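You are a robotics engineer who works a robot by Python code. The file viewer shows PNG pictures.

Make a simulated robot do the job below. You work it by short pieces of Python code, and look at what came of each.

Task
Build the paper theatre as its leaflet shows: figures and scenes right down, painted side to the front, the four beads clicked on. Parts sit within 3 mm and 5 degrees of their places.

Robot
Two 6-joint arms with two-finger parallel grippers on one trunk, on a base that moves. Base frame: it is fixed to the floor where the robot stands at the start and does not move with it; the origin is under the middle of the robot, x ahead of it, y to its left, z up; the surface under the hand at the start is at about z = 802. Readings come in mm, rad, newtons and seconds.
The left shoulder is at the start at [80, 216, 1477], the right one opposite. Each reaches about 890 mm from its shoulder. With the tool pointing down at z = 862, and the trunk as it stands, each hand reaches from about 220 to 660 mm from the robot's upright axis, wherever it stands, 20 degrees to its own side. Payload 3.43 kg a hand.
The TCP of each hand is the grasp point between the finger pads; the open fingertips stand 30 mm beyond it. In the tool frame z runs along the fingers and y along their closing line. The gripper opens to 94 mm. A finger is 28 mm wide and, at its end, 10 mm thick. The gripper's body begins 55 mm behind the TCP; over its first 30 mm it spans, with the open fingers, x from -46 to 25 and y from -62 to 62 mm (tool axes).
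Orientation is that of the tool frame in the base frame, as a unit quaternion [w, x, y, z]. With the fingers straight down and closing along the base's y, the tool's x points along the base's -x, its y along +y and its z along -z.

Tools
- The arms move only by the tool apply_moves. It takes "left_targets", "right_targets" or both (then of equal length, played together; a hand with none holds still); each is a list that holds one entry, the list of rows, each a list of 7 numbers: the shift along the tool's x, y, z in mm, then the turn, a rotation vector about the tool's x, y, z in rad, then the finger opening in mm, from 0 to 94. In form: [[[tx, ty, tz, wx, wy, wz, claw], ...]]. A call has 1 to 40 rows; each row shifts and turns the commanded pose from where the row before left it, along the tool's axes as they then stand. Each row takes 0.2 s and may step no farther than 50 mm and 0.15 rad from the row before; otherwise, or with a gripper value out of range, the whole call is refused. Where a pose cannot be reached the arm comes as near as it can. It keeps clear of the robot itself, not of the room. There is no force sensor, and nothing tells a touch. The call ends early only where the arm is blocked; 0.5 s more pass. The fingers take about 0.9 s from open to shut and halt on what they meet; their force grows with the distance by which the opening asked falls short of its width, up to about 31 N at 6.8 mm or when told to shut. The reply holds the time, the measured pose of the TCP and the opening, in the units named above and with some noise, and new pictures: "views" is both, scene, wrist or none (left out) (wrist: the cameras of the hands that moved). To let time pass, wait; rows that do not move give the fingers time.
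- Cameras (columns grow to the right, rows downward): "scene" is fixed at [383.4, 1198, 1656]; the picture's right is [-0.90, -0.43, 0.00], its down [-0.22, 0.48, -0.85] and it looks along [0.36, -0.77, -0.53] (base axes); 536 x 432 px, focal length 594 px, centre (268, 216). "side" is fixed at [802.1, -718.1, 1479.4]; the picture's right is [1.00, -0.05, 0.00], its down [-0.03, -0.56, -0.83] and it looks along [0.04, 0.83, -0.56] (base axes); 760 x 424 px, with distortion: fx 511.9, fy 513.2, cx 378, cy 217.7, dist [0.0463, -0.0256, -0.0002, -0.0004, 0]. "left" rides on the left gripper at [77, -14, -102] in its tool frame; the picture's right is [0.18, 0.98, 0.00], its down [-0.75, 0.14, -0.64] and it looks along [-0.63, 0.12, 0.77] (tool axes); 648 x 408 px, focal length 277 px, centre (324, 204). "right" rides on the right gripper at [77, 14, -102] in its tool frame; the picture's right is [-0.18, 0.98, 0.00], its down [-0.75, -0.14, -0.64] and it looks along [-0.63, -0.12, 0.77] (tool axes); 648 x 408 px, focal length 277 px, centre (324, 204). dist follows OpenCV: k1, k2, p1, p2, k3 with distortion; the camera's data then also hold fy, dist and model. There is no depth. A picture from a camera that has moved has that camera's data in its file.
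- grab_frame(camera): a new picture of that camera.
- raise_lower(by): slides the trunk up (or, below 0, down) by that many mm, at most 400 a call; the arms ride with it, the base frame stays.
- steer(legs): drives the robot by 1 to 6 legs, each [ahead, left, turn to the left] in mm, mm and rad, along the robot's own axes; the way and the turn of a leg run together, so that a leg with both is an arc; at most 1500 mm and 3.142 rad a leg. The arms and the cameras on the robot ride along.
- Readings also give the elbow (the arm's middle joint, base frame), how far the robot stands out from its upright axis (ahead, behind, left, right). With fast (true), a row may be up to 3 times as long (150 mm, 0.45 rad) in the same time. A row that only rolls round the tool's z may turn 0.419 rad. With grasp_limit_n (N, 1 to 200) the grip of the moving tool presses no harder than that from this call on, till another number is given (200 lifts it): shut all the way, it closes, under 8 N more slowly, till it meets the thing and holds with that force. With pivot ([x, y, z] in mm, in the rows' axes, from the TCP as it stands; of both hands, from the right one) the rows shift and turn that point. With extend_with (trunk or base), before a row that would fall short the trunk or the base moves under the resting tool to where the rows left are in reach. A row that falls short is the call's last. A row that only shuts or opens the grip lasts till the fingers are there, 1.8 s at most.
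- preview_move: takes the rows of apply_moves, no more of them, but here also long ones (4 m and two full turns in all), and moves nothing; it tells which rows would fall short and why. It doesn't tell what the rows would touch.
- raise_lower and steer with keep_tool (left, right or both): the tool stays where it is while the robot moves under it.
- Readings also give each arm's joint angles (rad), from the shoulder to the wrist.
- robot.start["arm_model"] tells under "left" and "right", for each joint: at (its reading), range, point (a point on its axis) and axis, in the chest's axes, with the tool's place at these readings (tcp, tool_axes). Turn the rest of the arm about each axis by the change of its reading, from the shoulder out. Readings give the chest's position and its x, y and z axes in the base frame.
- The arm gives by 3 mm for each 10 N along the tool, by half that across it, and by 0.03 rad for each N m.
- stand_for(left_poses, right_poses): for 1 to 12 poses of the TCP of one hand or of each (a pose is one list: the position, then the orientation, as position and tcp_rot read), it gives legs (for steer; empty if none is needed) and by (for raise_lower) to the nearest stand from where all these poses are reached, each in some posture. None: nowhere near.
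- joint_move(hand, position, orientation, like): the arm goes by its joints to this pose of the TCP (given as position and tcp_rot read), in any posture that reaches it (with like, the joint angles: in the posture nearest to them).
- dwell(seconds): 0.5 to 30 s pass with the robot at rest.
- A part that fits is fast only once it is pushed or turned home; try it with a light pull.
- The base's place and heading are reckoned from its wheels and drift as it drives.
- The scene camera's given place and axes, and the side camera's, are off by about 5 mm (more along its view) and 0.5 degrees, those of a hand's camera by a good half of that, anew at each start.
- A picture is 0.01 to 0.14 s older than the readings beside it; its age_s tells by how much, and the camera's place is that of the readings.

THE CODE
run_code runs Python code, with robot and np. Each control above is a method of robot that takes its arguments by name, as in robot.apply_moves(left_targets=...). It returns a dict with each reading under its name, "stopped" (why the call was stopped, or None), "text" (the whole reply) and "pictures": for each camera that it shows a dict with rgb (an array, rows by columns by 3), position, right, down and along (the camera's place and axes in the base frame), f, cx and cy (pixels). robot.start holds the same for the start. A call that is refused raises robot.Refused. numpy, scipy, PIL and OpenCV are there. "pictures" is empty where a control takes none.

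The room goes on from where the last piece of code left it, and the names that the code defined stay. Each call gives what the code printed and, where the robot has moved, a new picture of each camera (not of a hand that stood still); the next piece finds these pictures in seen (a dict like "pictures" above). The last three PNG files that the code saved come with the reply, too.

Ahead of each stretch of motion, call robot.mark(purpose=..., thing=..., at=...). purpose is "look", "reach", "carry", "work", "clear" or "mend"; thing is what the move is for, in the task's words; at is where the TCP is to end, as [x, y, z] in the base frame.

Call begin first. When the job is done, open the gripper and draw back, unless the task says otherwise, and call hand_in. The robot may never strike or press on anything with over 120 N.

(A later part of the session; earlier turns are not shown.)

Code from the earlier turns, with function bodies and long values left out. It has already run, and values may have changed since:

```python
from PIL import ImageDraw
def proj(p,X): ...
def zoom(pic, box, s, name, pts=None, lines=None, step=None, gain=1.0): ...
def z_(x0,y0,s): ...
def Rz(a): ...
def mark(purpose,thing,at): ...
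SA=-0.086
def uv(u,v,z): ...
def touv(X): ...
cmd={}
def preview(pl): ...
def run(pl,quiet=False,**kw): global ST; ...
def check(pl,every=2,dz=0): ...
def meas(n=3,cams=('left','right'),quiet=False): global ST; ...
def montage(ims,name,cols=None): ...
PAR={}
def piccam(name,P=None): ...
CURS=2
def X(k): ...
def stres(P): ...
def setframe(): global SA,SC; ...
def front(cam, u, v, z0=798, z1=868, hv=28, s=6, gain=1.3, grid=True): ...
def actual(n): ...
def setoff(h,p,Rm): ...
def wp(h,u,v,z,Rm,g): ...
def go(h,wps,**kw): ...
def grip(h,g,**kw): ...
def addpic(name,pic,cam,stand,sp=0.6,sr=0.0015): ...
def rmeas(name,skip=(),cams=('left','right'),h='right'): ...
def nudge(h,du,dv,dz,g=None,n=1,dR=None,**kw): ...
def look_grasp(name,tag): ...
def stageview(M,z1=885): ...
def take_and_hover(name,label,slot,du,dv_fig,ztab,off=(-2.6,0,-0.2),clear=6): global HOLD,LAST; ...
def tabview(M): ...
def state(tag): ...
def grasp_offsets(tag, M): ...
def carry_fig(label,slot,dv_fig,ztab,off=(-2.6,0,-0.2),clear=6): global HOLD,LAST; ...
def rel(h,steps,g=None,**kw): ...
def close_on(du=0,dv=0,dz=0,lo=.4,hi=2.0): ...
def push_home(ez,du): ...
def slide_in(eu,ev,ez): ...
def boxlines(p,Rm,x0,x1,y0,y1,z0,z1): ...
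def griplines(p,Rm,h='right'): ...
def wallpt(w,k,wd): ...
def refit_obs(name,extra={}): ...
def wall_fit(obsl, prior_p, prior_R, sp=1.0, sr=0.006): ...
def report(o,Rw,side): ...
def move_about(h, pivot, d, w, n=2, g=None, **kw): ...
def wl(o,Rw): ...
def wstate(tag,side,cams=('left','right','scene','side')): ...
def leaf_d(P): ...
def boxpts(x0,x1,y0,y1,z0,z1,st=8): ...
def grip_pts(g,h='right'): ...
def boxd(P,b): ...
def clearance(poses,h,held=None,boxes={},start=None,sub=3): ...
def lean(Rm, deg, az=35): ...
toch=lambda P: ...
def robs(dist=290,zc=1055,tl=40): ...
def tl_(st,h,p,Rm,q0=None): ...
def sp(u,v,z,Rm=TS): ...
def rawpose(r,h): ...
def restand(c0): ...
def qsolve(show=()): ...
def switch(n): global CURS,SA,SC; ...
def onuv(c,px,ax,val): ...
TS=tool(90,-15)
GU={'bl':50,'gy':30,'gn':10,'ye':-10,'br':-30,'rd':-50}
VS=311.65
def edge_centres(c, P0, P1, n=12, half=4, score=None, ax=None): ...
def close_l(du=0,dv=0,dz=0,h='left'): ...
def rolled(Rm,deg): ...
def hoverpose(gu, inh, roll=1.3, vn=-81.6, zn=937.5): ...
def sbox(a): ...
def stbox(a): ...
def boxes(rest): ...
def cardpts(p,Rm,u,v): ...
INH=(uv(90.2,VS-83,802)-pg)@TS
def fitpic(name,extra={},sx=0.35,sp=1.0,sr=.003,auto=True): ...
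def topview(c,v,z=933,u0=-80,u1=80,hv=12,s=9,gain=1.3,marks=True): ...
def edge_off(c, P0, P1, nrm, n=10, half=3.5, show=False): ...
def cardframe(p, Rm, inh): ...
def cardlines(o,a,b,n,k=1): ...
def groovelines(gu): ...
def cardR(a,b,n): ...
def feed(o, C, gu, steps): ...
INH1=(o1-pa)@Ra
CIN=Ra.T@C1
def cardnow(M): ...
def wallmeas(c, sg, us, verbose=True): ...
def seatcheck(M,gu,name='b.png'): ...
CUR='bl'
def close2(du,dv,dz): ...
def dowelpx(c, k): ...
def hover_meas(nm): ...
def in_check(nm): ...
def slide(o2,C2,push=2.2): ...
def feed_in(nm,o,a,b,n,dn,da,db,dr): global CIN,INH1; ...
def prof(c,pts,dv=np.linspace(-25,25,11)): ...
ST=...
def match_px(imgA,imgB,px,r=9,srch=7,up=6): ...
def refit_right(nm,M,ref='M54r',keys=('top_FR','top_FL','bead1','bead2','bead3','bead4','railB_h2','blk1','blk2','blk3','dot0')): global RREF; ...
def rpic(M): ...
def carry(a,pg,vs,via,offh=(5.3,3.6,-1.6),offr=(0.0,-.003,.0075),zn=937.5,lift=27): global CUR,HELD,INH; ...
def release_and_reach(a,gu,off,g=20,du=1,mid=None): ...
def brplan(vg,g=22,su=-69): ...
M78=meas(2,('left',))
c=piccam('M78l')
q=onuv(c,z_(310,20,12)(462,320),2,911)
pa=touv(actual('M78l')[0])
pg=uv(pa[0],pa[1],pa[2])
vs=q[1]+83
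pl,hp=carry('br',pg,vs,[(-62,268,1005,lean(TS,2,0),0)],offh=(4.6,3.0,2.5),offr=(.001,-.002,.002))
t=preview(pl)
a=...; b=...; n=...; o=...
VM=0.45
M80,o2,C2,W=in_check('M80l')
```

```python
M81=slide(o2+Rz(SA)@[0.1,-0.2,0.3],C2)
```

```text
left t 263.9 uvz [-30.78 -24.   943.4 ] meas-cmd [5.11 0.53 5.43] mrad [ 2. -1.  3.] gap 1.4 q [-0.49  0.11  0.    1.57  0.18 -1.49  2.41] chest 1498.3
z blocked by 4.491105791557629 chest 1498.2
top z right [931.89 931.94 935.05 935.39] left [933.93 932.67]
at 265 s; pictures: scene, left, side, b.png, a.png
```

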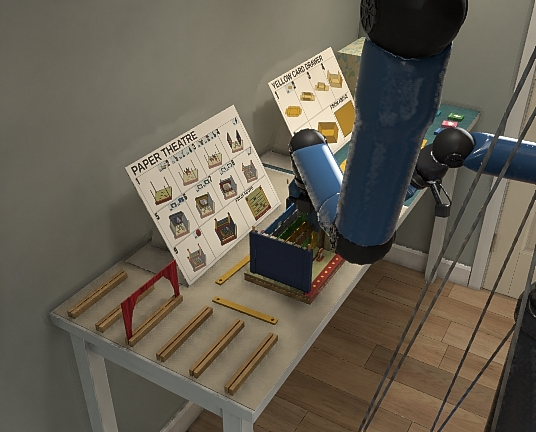

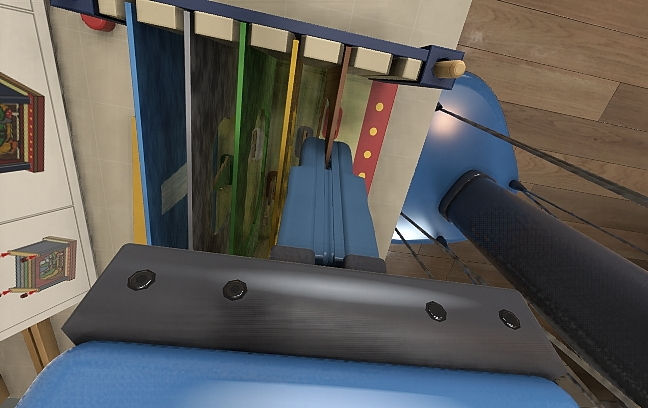

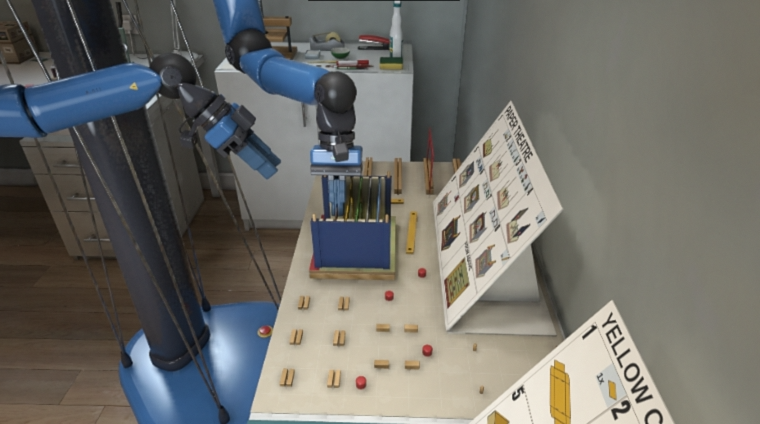

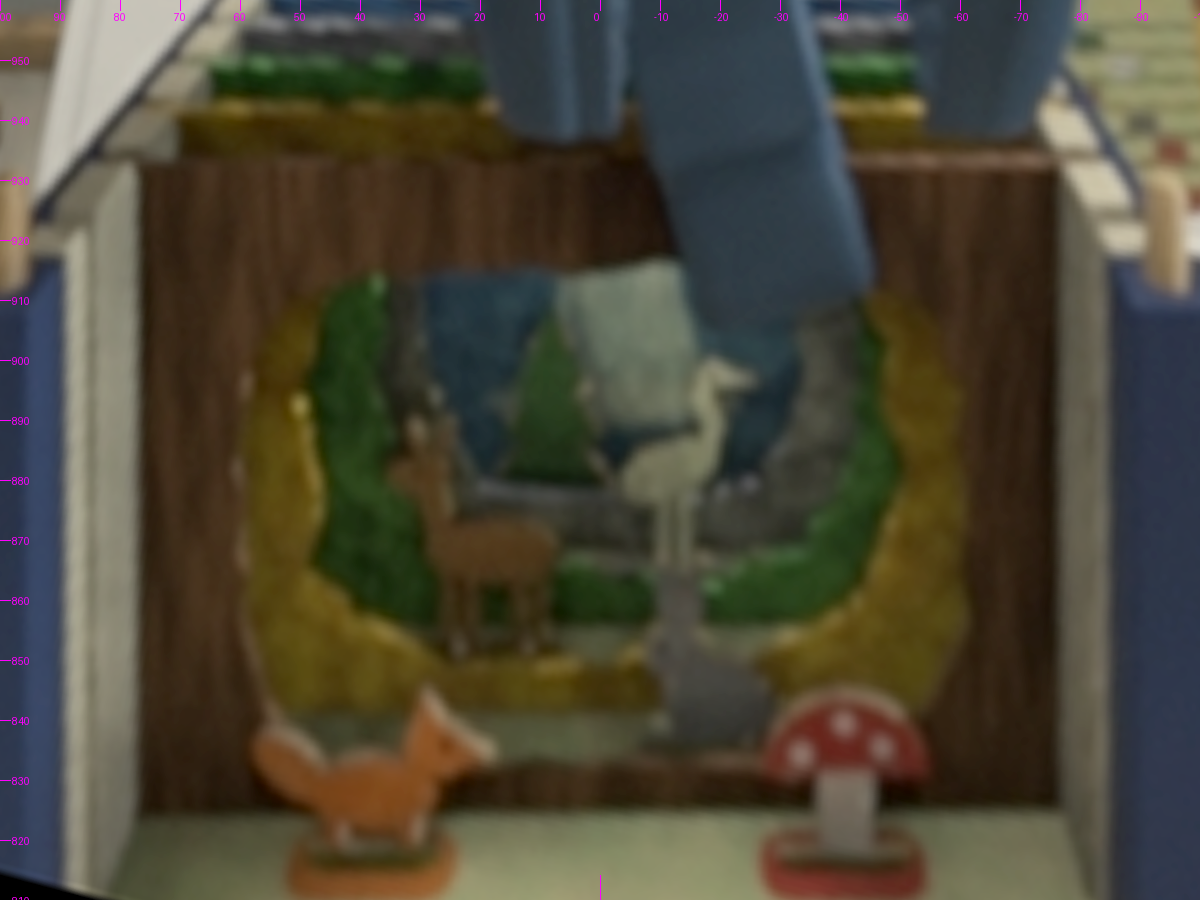

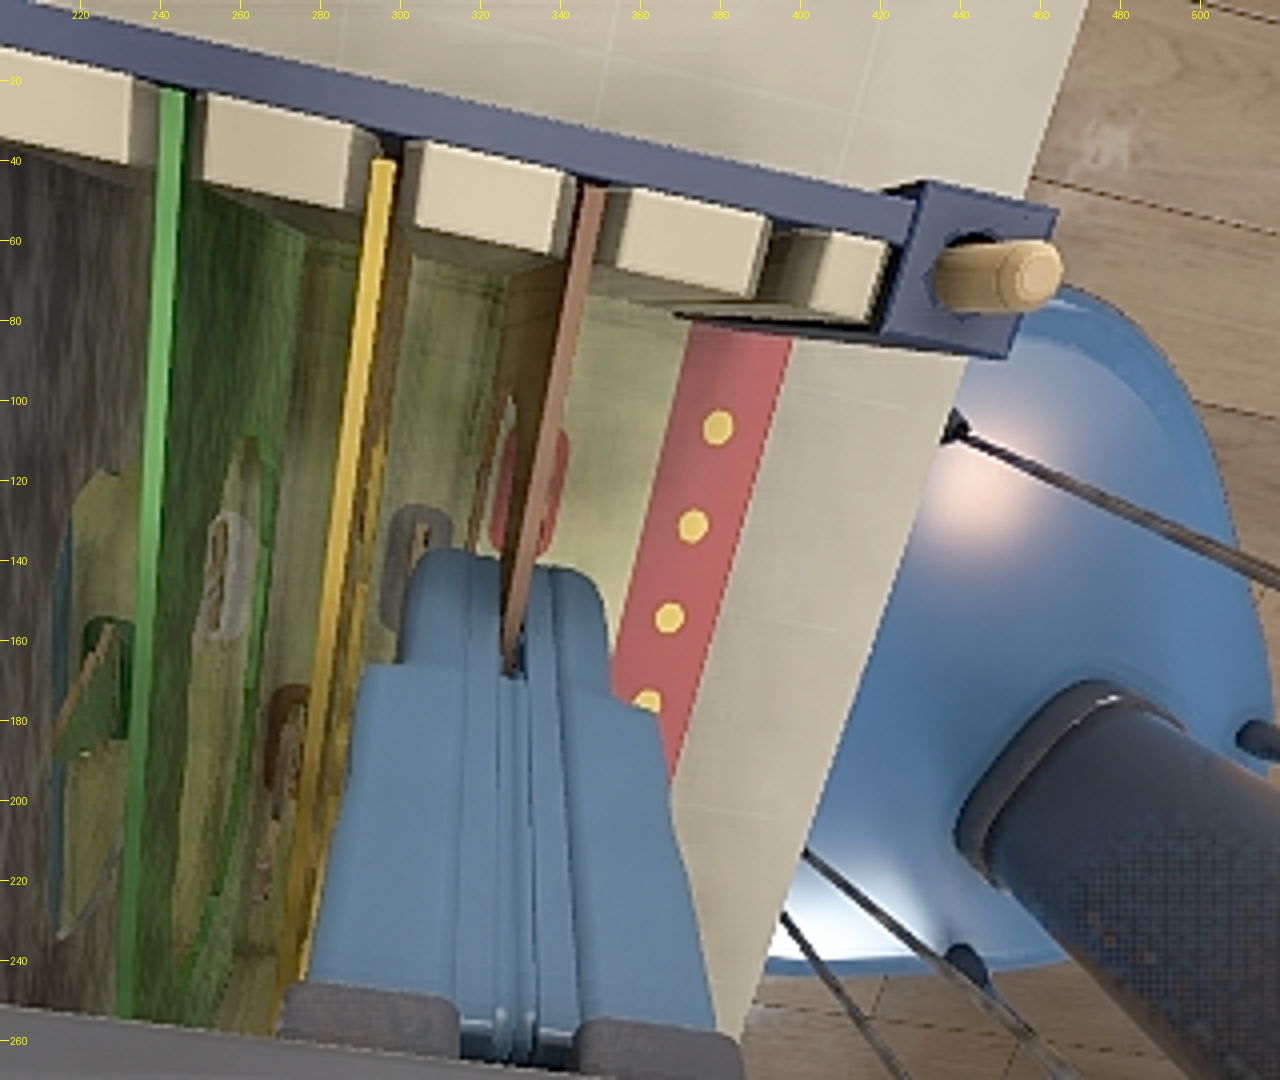

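```python
REST=['rd']
pl=release_and_reach('rd',-30,(4.0,2.8,2.8),g=20,du=0.5)
check(pl,3); t=preview(pl); print(t)
if t.startswith('every') and ST['left_finger_gap']>7:
    mark('reach','red scene',uv(170,VS,920.5)); run(pl)
    M82=meas(2,('left','right')); addpic('M82l',M82['left'],'left',CURS)
    seatcheck(M82,-30)
    zoom(piccam('M82l'),(0,0,648,280),2.5,'a.png',gain=1.3,pts=[X('railB_h1'),X('railB_h2')])
    c=piccam('M82l'); rt=172.3+edge_centres(c,uv(172.3,250,911),uv(172.3,295,911),6,3,score=lambda im:im[:,0]-im[:,1]); print(rt)
```

```text
gap 8.7
{'hand/wallL': (35.1, 3), 'hand/wallR': (32.9, 0), 'hand/FL': (40.8, 3), 'hand/BL': (50.7, 5), 'hand/FR': (41.1, 0), 'hand/placed': (6.2, 0)}
left 0 [-35.89 -24.53 963.62] tip [-36.04 -32.37 934.66] q [-0.5   0.1   0.    1.65  0.18 -1.55  2.43] err 0.0 elb [ 144.78  180.38 -356.42]
left 3 [-14.9   70.4  997.97] tip [-14.98  62.55 969.02] q [-0.27 -0.02  0.    1.89  0.22 -1.72  2.23] err 0.0 elb [ 109.85  207.42 -362.68]
left 6 [  32.59  177.28 1000.1 ] tip [ 32.58 169.43 971.15] q [ 0.07 -0.02  0.    1.91  0.26 -1.8   1.91] err 0.0 elb [ 108.44  217.82 -362.89]
left 9 [118.33 256.29 991.99] tip [118.32 248.44 963.04] q [ 0.31  0.17  0.    1.64  0.27 -1.8   1.66] err 0.0 elb [ 173.87  246.36 -350.29]
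left 12 [166.5  308.85 935.29] tip [166.48 301.   906.34] q [ 0.43  0.32  0.    1.27  0.26 -1.61  1.49] err 0.0 elb [ 213.91  277.38 -332.71]
left 13 [166.5  308.85 917.7 ] tip [166.48 301.   888.75] q [ 0.43  0.32  0.    1.2   0.26 -1.55  1.47] err 0.0 elb [ 216.14  278.41 -331.61]
every row is in reach
left t 269.0 uvz [168.71 310.45 919.8 ] meas-cmd [2.21 1.6  2.1 ] mrad [-1.  1.  2.] gap 19.7 q [ 0.43  0.33  0.    1.2   0.26 -1.56  1.48] chest 1498.2
left uvz [169.34 309.28 920.31] meas-cmd [2.84 0.43 2.61] mrad [-0.   0.1  2.5] sd [0.75 1.26 0.01] gap 19.7 chest 1498.2
right uvz [-167.22  -21.33 1027.04] meas-cmd [ 0.26  2.82 -0.64] mrad [ 1.4 -2.1 -4.2] sd [0.29 0.51 0.14] gap 24.4 chest 1498.2
top z right [931.59 931.64 931.75 931.61] left [931.59 931.76]
[172.12 172.14 172.17 172.19 172.2  172.17]
at 270 s; pictures: scene, left, side, b.png, a.png
```

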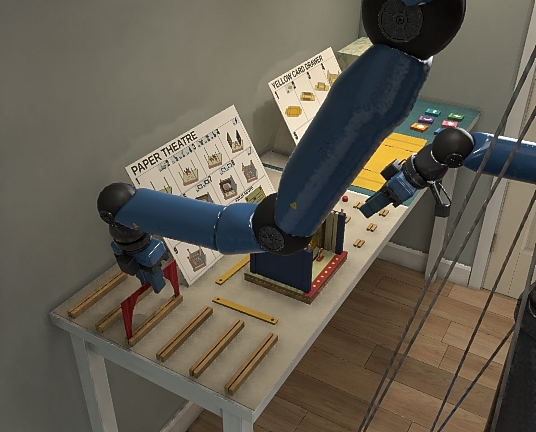

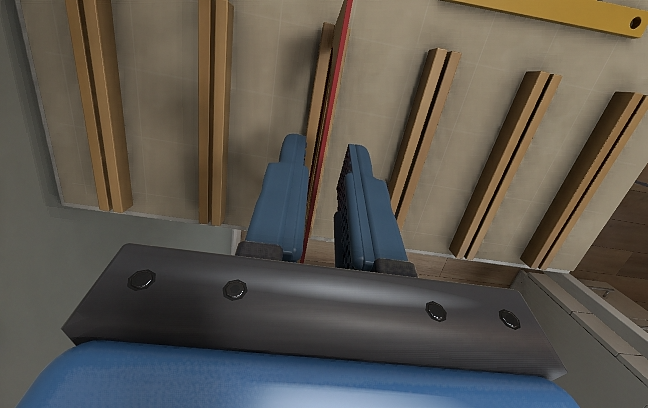

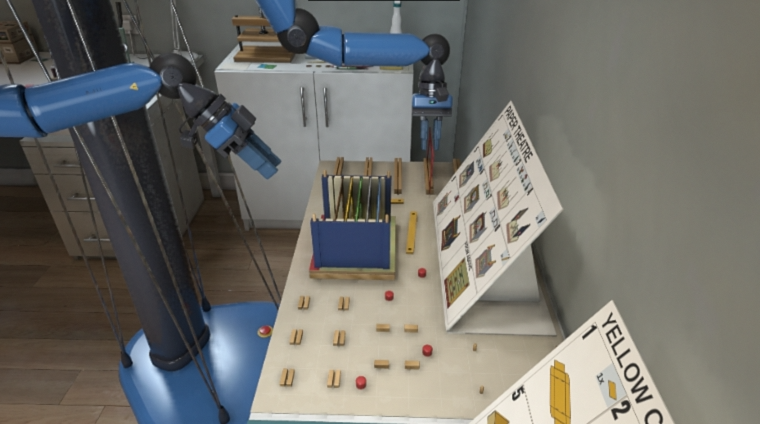

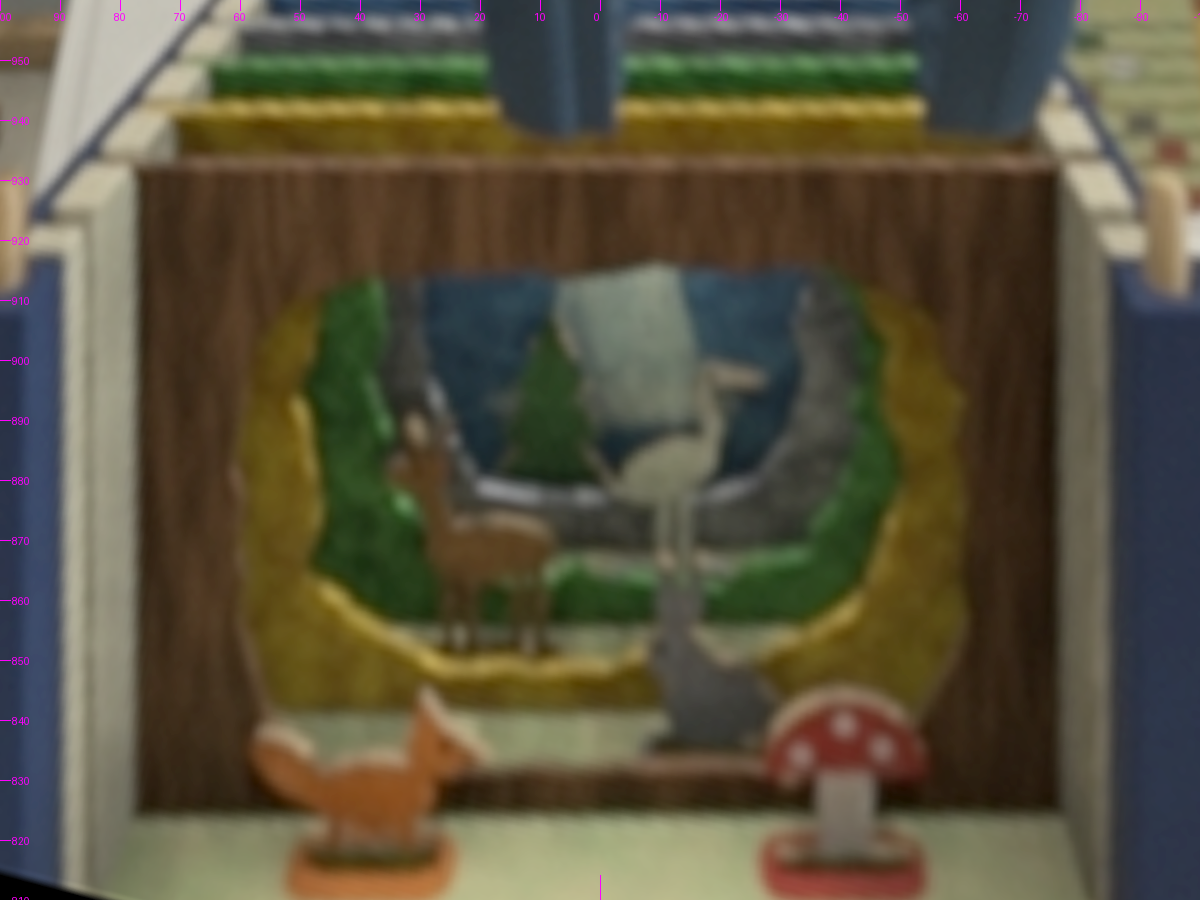

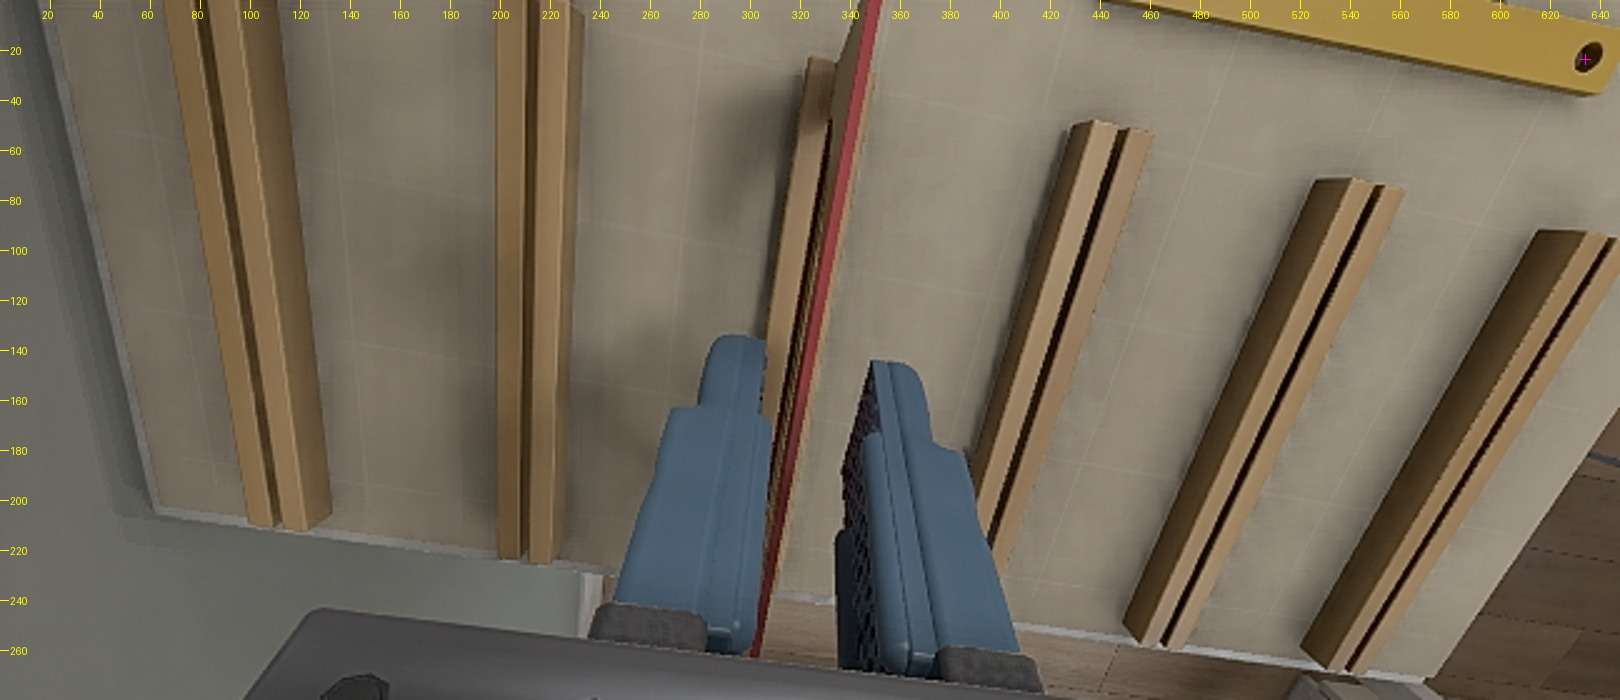

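```python
ok=close2(0.5,0.5,0.4)
M83=meas(2,('left',),quiet=True); addpic('M83l',M83['left'],'left',CURS)
pa=touv(M83['left_p']); print(pa)
pl,hp=carry('rd',uv(pa[0],pa[1]+.6,pa[2]),311.6,[(125,296,1000,lean(TS,2,0),0),(25,258,1048,lean(TS,4,0),0)],offh=(5,2.2,2.3),offr=(.003,-.003,.002))
check(pl,2); t=preview(pl); print(t)
if ok and t.startswith('every'):
    mark('carry','red scene',hp); run(pl)
    M84,(o,a,b,n),W=hover_meas('M84l')
```

```text
left t 270.9 uvz [170.7  310.59 920.3 ] meas-cmd [3.7  1.24 2.2 ] mrad [-1.  1.  2.] gap 1.5 q [ 0.43  0.34  0.    1.2   0.26 -1.56  1.47] chest 1498.2
[171.27 310.09 920.17]
{'held/leaflet': (40.5, 1), 'held/wallL': (7.6, 14), 'held/wallR': (4.5, 14), 'held/FL': (13.8, 14), 'held/FR': (13.4, 14)}
left 0 [167.   309.35 940.87] tip [166.98 301.5  911.92] q [ 0.43  0.31  0.    1.29  0.26 -1.63  1.49] err 0.0 elb [ 213.6   277.36 -332.84]
left 2 [122.31 294.6  996.01] tip [123.19 286.75 967.07] q [ 0.41  0.17  0.    1.66  0.27 -1.81  1.57] err 0.0 elb [ 169.62  254.45 -350.61]
left 4 [  59.2   272.63 1031.64] tip [  60.89  264.77 1002.74] q [ 0.36  0.    0.    1.98  0.28 -1.91  1.65] err 0.0 elb [ 116.06  229.21 -361.96]
left 6 [  -7.52  243.1  1051.88] tip [  -5.6   235.25 1022.99] q [ 0.25 -0.16  0.    2.21  0.28 -1.95  1.77] err 0.0 elb [  59.46  210.45 -363.44]
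left 8 [ -56.93  193.92 1062.55] tip [ -55.03  186.08 1033.65] q [ 0.03 -0.26  0.    2.33  0.25 -1.92  1.98] err 0.0 elb [  23.03  214.13 -359.61]
left 10 [ -57.38  118.13 1066.47] tip [ -56.26  110.82 1037.39] q [-0.24 -0.14  0.    2.25  0.2  -1.93  2.23] err 0.0 elb [  66.72  218.85 -363.8 ]
left 12 [ -56.63   42.41 1062.8 ] tip [ -56.24   35.3  1033.66] q [-0.43  0.    0.    2.09  0.17 -1.91  2.41] err 0.0 elb [ 113.85  200.09 -362.09]
left 14 [ -55.15   -4.36 1055.  ] tip [ -55.25  -11.55 1025.88] q [-0.51  0.09  0.    1.96  0.17 -1.86  2.48] err 0.0 elb [ 140.17  181.95 -357.38]
every row is in reach
left t 275.5 uvz [ -50.57   -2.03 1058.  ] meas-cmd [4.58 2.32 3.  ] mrad [ 2. -4.  3.] gap 1.3 q [-0.5   0.1   0.    1.96  0.16 -1.87  2.48] chest 1498.2
Traceback (most recent call last):
  File "code106", line 9, in hover_meas
    M=meas(3,('left','right'),quiet=True); addpic(nm,M['left'],'left',CURS); fitpic(nm)
                                                                             ~~~~~~^^^^
  File "code98", line 9, in fitpic
    s=least_squares(f,np.zeros(6),x_scale=[1]*3+[.002]*3); PAR['pic_'+name]=s.x
  File "code98", line 8, in f
    return np.r_[d/np.array([sp]*3+[sr]*3),((proj(piccam(name,P),[X(k) for k in ks])-U)/S).ravel()]
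                                             ~~~~^^^^^^^^^^^^^^^^^^^^^^^^^^^^^^^^^^^
  File "code3", line 9, in proj
    X=np.atleast_2d(np.array(X,float)); c=(X-p['position'])@camR(p).T
                                           ~^~~~~~~~~~~~~~
ValueError: operands could not be broadcast together with shapes (1,0) (3,)
at 277 s; pictures: scene, left, side
```

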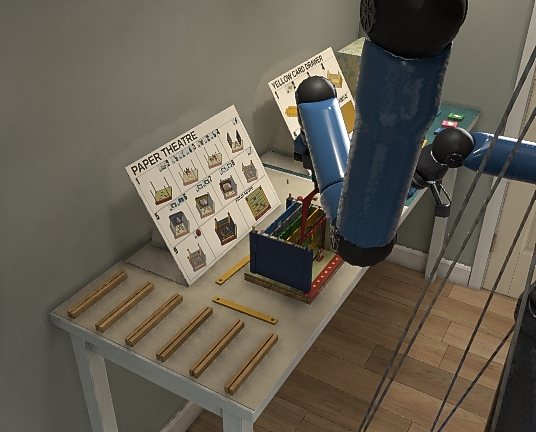

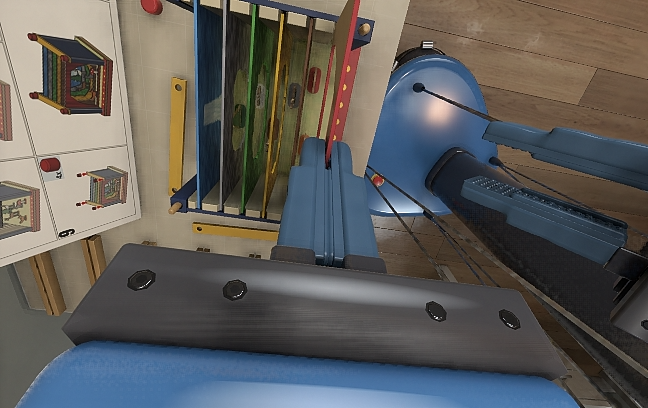

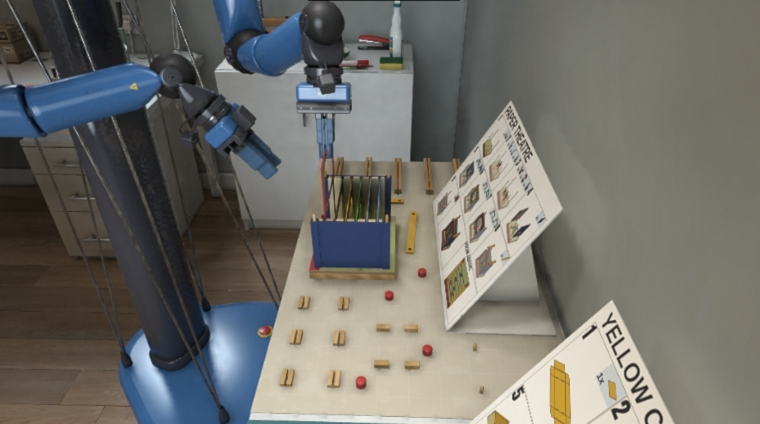

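```python
c=piccam('M84l'); ks=['top_FR','top_BL','railA_h1','railB_h2']
def featzoom(c,ks,name,r=12,s=14):
    ims=[]; org={}
    for k in ks:
        q=proj(c,X(k))[0]; x0,y0=int(q[0])-r,int(q[1])-r; org[k]=(x0,y0); ims.append(zoom(c,(x0,y0,x0+2*r,y0+2*r),s,None,pts=[X(k)],gain=1.3,step=5))
    montage(ims,name); W_=2*r*s
    return lambda k,x,y:(org[k][0]+(x-W_*ks.index(k))/s,org[k][1]+y/s)
fz=featzoom(c,ks,'a.png')
```

```text
at 277 s; pictures: a.png
```

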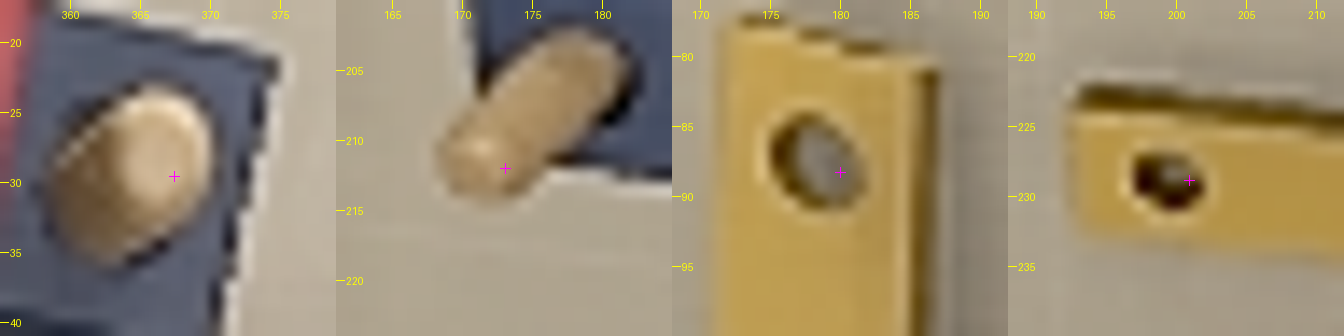

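```python
EX84={'top_FR':fz('top_FR',163,157),'top_BL':fz('top_BL',480,170),'railA_h1':fz('railA_h1',817,161),'railB_h2':fz('railB_h2',1168,181)}
fitpic('M84l',EX84,auto=False)
M84=meas(3,('left','right'),quiet=True)
def hover_report(nm,M):
    cl=piccam(nm); cr=rpic(M); gu=GU[CUR]
    W=wallmeas(cl,-1,[-20,0])
    p,Rm=actual(nm); o,a,b,n=cardframe(p,Rm,INH)
    print('model near',touv(o),'far',touv(o+166*a),'lean',b@Rz(SA)*1000,'off',(p-cmd['left'][0])@Rz(SA))
    print('R far edge',edge_off(cr,o+166*a+8*b-n,o+166*a+100*b-n,a))
    print('R bottom',edge_off(cr,o+25*a-n,o+70*a-n,-b,5),edge_off(cr,o+115*a-n,o+155*a-n,-b,4))
    print('L near edge',edge_off(cl,o+3*b+n,o+40*b+n,-a,5))
    print('L bottom (as u)',edge_off(cl,o+12*a+n,o+75*a+n,n,6,2))
    zoom(cl,(270,0,410,70),10,'a.png',lines=cardlines(o,a,b,n)+groovelines(gu)+groovelines(-30),gain=1.4)
    im=front(cr,gu-1,0,905,1060,110,6); d=ImageDraw.Draw(im)
    q=[touv(x) for x in cardlines(o,a,b,n,-1)[0]]; d.line([((110-x[1])*6,(1060-x[2])*6) for x in q],fill=(0,255,255)); im.save('b.png')
    return o,a,b,n
o,a,b,n=hover_report('M84l',M84); wallmeas(rpic(M84),1,[-40,-20])
```

```text
M84l {'top_FR': 0.12, 'top_BL': 0.19, 'railA_h1': 0.17, 'railB_h2': 0.18} 
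 actual [ -48.43   -1.7  1056.87] d [ 0.72  0.94 -0.99] [0.83 0.48 0.69]
wall -1 du [-0.12 -0.17] w [13.04 13.54] outer [-84.26 -84.29] inner [-77.23 -77.2 ]
model near [-48.24 -80.98 937.  ] far [-48.26  84.97 940.92] lean [ -1.53 -23.61 999.72] off [6.72 2.66 1.87]
R far edge [-0.47 -0.45 -0.5  -0.48 -0.51 -0.56 -0.51 -0.54 -0.61 -0.67]
R bottom [0.71 0.72 0.69 0.65 0.52] [0.44 0.52 0.48 0.49]
L near edge [2.11 1.16 2.95 1.68 0.59]
L bottom (as u) [ 0.01 -0.01 -0.01 -0.13 -0.13 -0.08]
wall 1 du [-0.8  -0.56] w [14.15 14.82] outer [85.71 83.32] inner [78.26 76.1 ]
at 279 s; pictures: scene, side, a.png, b.png
```

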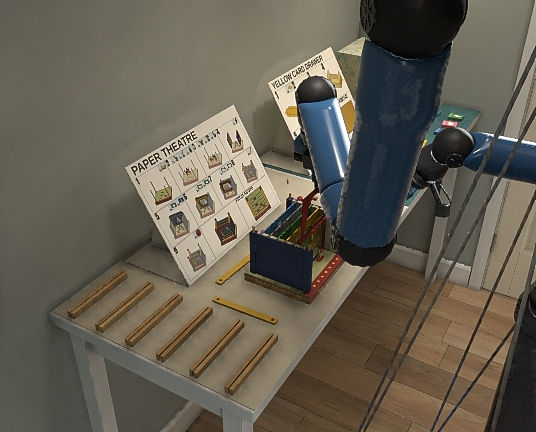

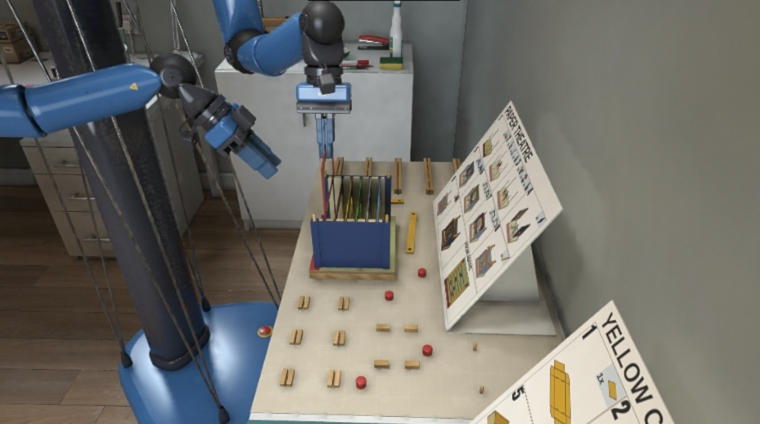

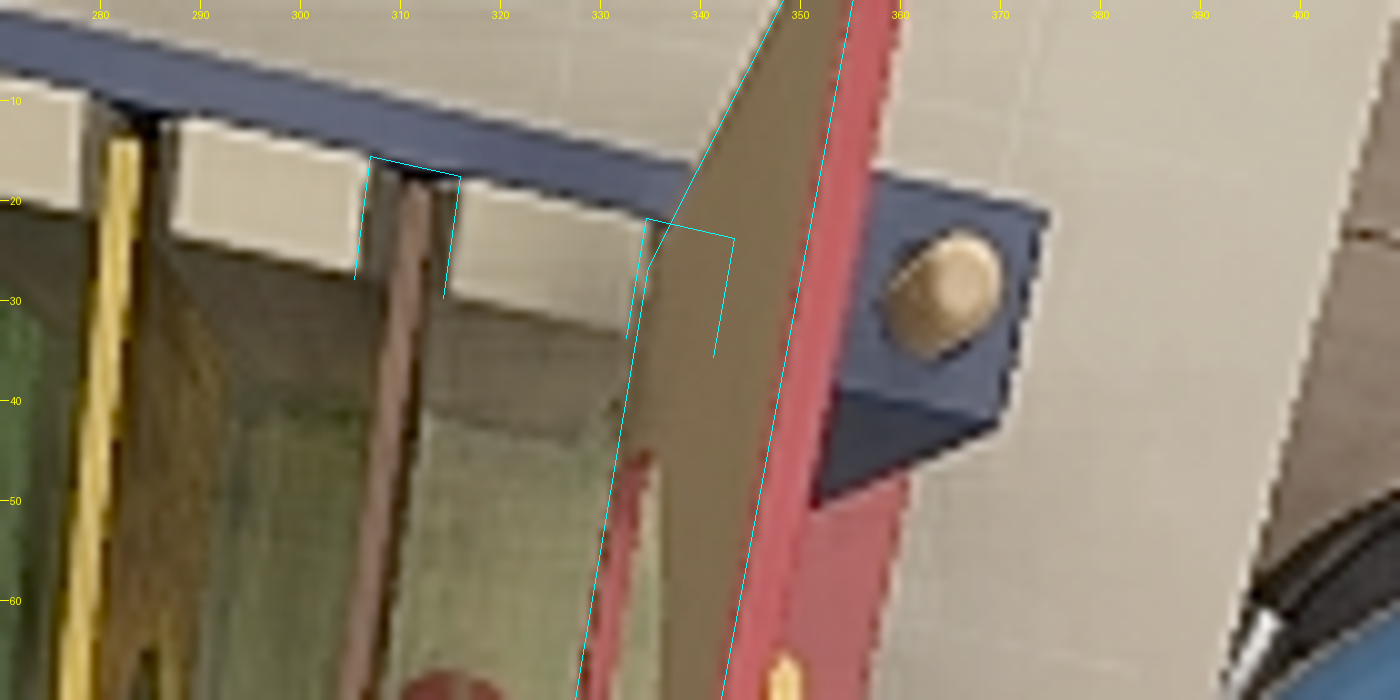

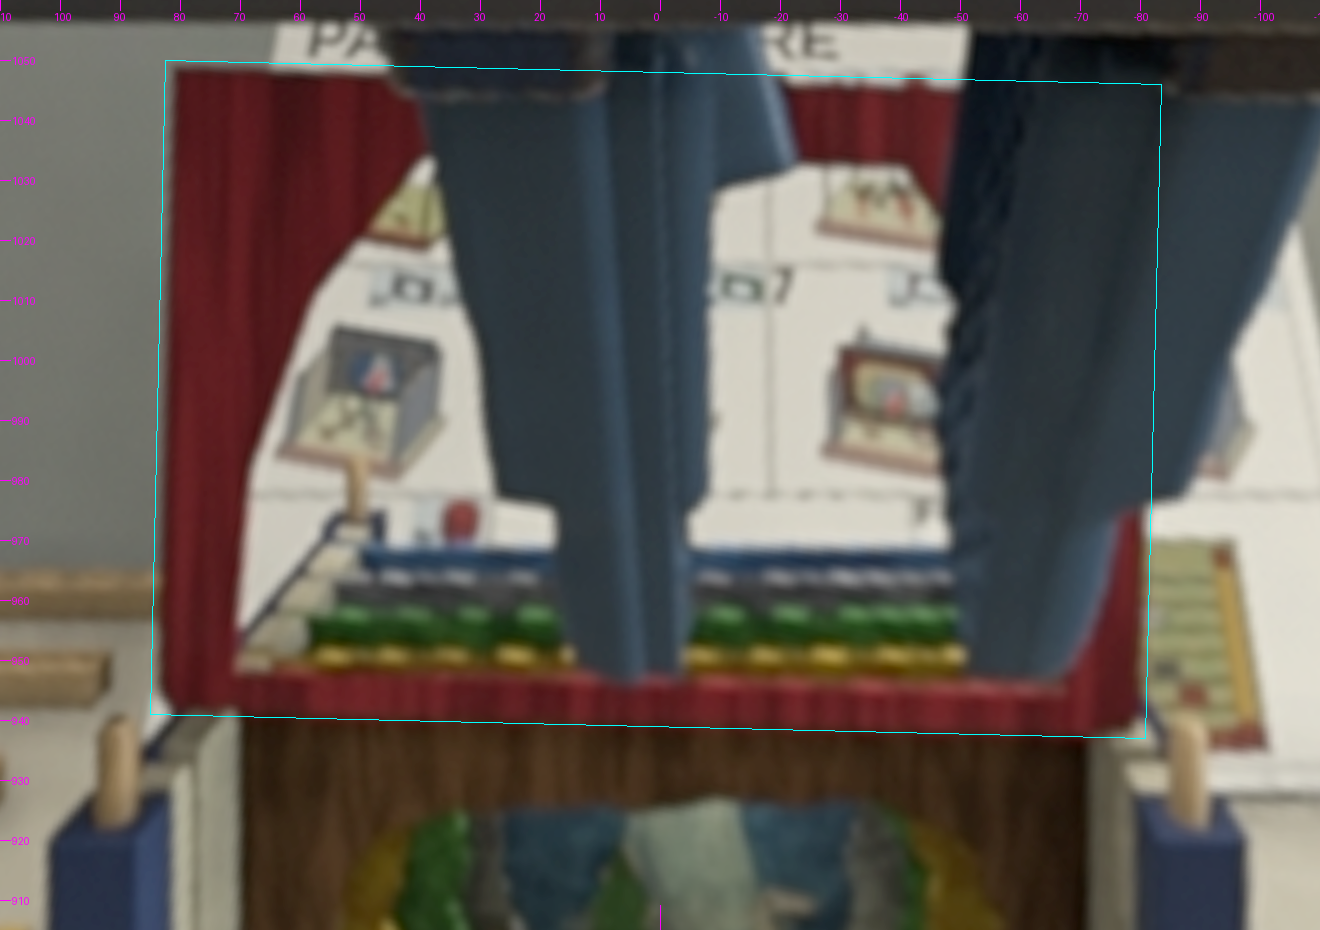

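```python
VM=0.65; V0=VM-83
feed_in('M84l',o,a,b,n,0.1,-0.3,-0.6,0.002)
M85=meas(2,('left','right'),quiet=True); addpic('M85l',M85['left'],'left',CURS)
PAR['pic_M85l']=PAR['pic_M84l'].copy()
ks=['top_FR','top_BL','railA_h1','railB_h2']; fz=featzoom(piccam('M85l'),ks,'c.png')
zoom(M85['left'],(270,0,410,70),8,'a.png',gain=1.4); front(rpic(M85),-51,0,890,1040,110,5).save('b.png')
```

```text
start near [-48.13 -81.27 936.39] roll 0.025613504402554818 [-1.77 -0.08 -0.58]
left t 280.1 uvz [ -53.9     1.04 1036.5 ] meas-cmd [3.03 3.47 3.89] mrad [ 5. -4. -0.] gap 1.3 q [-0.49  0.05  0.    1.94  0.18 -1.79  2.46] chest 1498.2
at 281 s; pictures: scene, left, side, c.png, a.png, b.png
```

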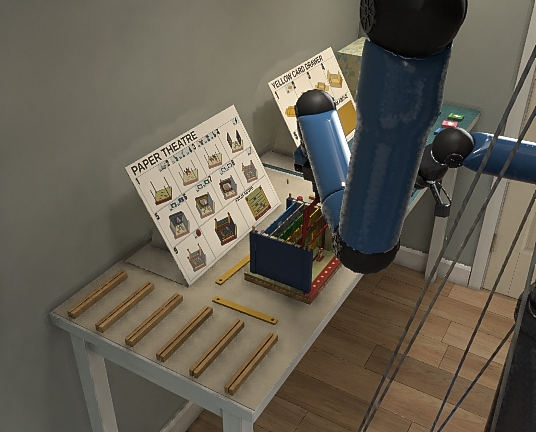

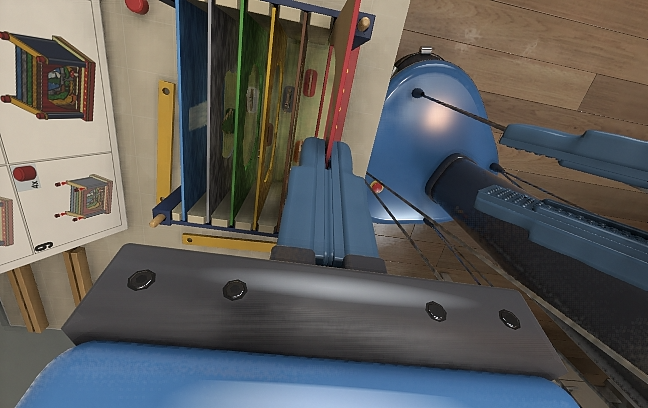

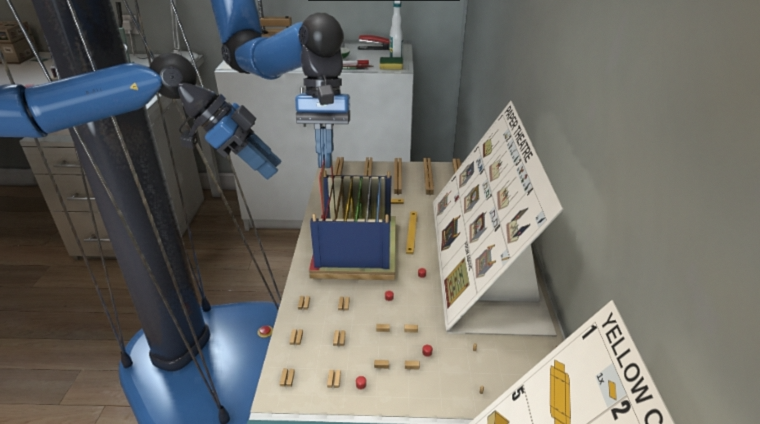

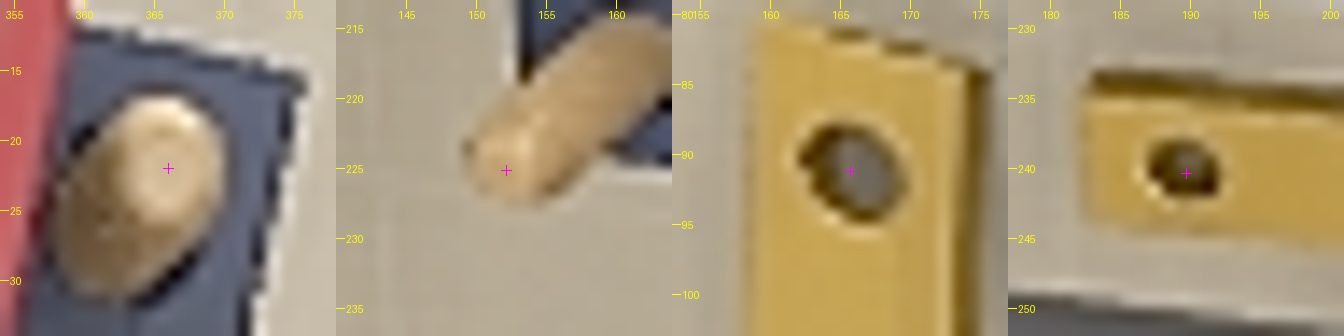

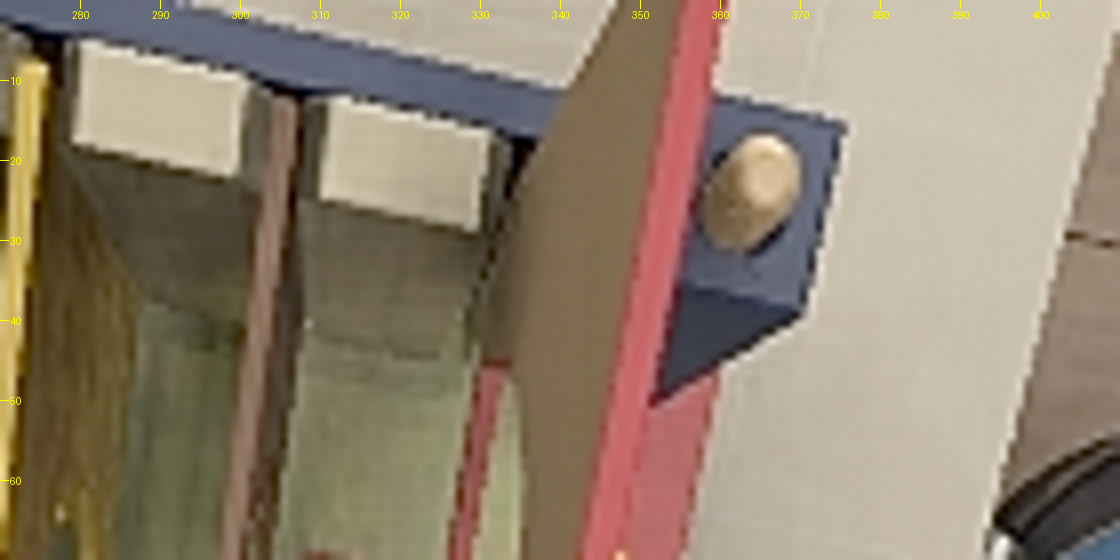

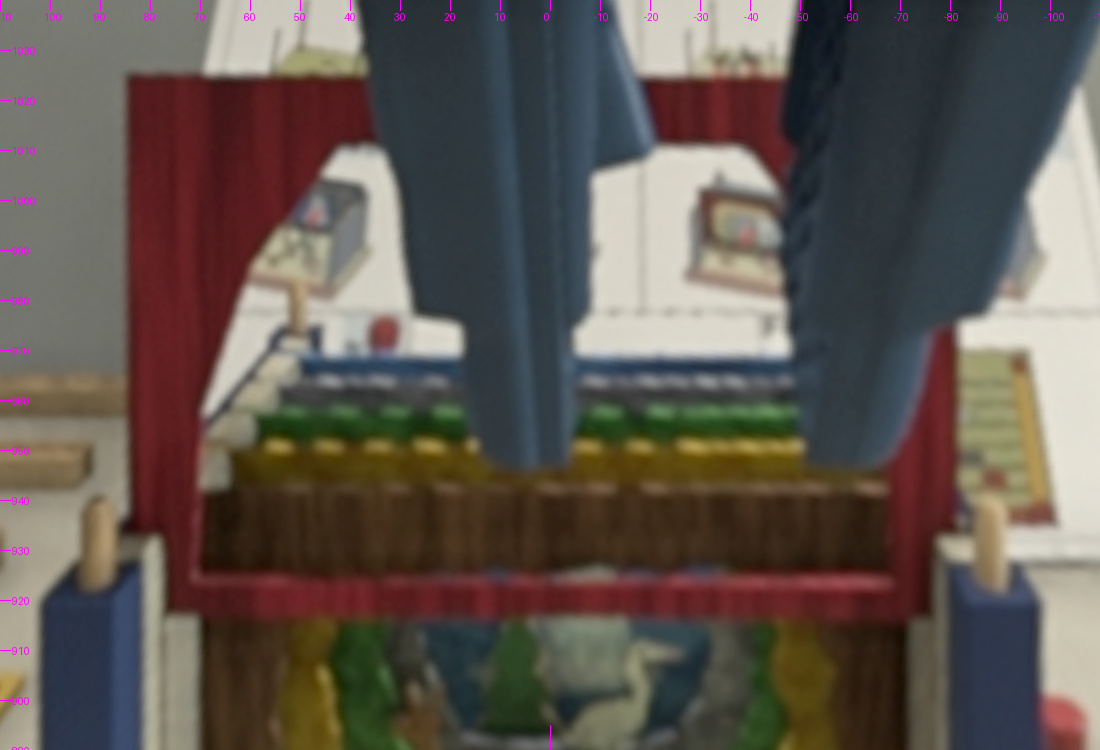

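```python
fitpic('M85l',{'top_FR':fz('top_FR',167,163),'top_BL':fz('top_BL',506,168),'railA_h1':fz('railA_h1',853,173),'railB_h2':fz('railB_h2',1184,169)},auto=False)
wallmeas(piccam('M85l'),-1,[-20,0])
p,Rm=actual('M85l'); o2,C2=p+Rm@INH1,Rm@CIN; print('near',touv(o2),'far',touv(o2+166*C2[:,1]),'top',touv(o2+109*C2[:,2]))
M86=slide(o2,C2)
```

```text
M85l {'top_FR': 0.18, 'top_BL': 0.1, 'railA_h1': 0.2, 'railB_h2': 0.25} 
 actual [ -52.61    0.91 1034.77] d [ 0.56  1.12 -0.81] [ 0.39 -0.03  0.66]
wall -1 du [-0.22 -0.23] w [14.37 14.37] outer [-84.04 -83.9 ] inner [-76.99 -76.96]
near [-52.43 -81.55 916.24] far [-52.27  84.45 916.48] top [ -52.57  -81.71 1025.24]
left t 282.7 uvz [-48.76  -0.8  942.9 ] meas-cmd [5.76 2.26 5.44] mrad [ 1. -5.  3.] gap 1.3 q [-0.48  0.03  0.    1.67  0.18 -1.5   2.4 ] chest 1499.2
z blocked by 5.608350818706526 chest 1499.1
top z right [935.33 935.34 935.33 935.32] left [934.83 934.03]
at 284 s; pictures: scene, left, side, b.png, a.png
```

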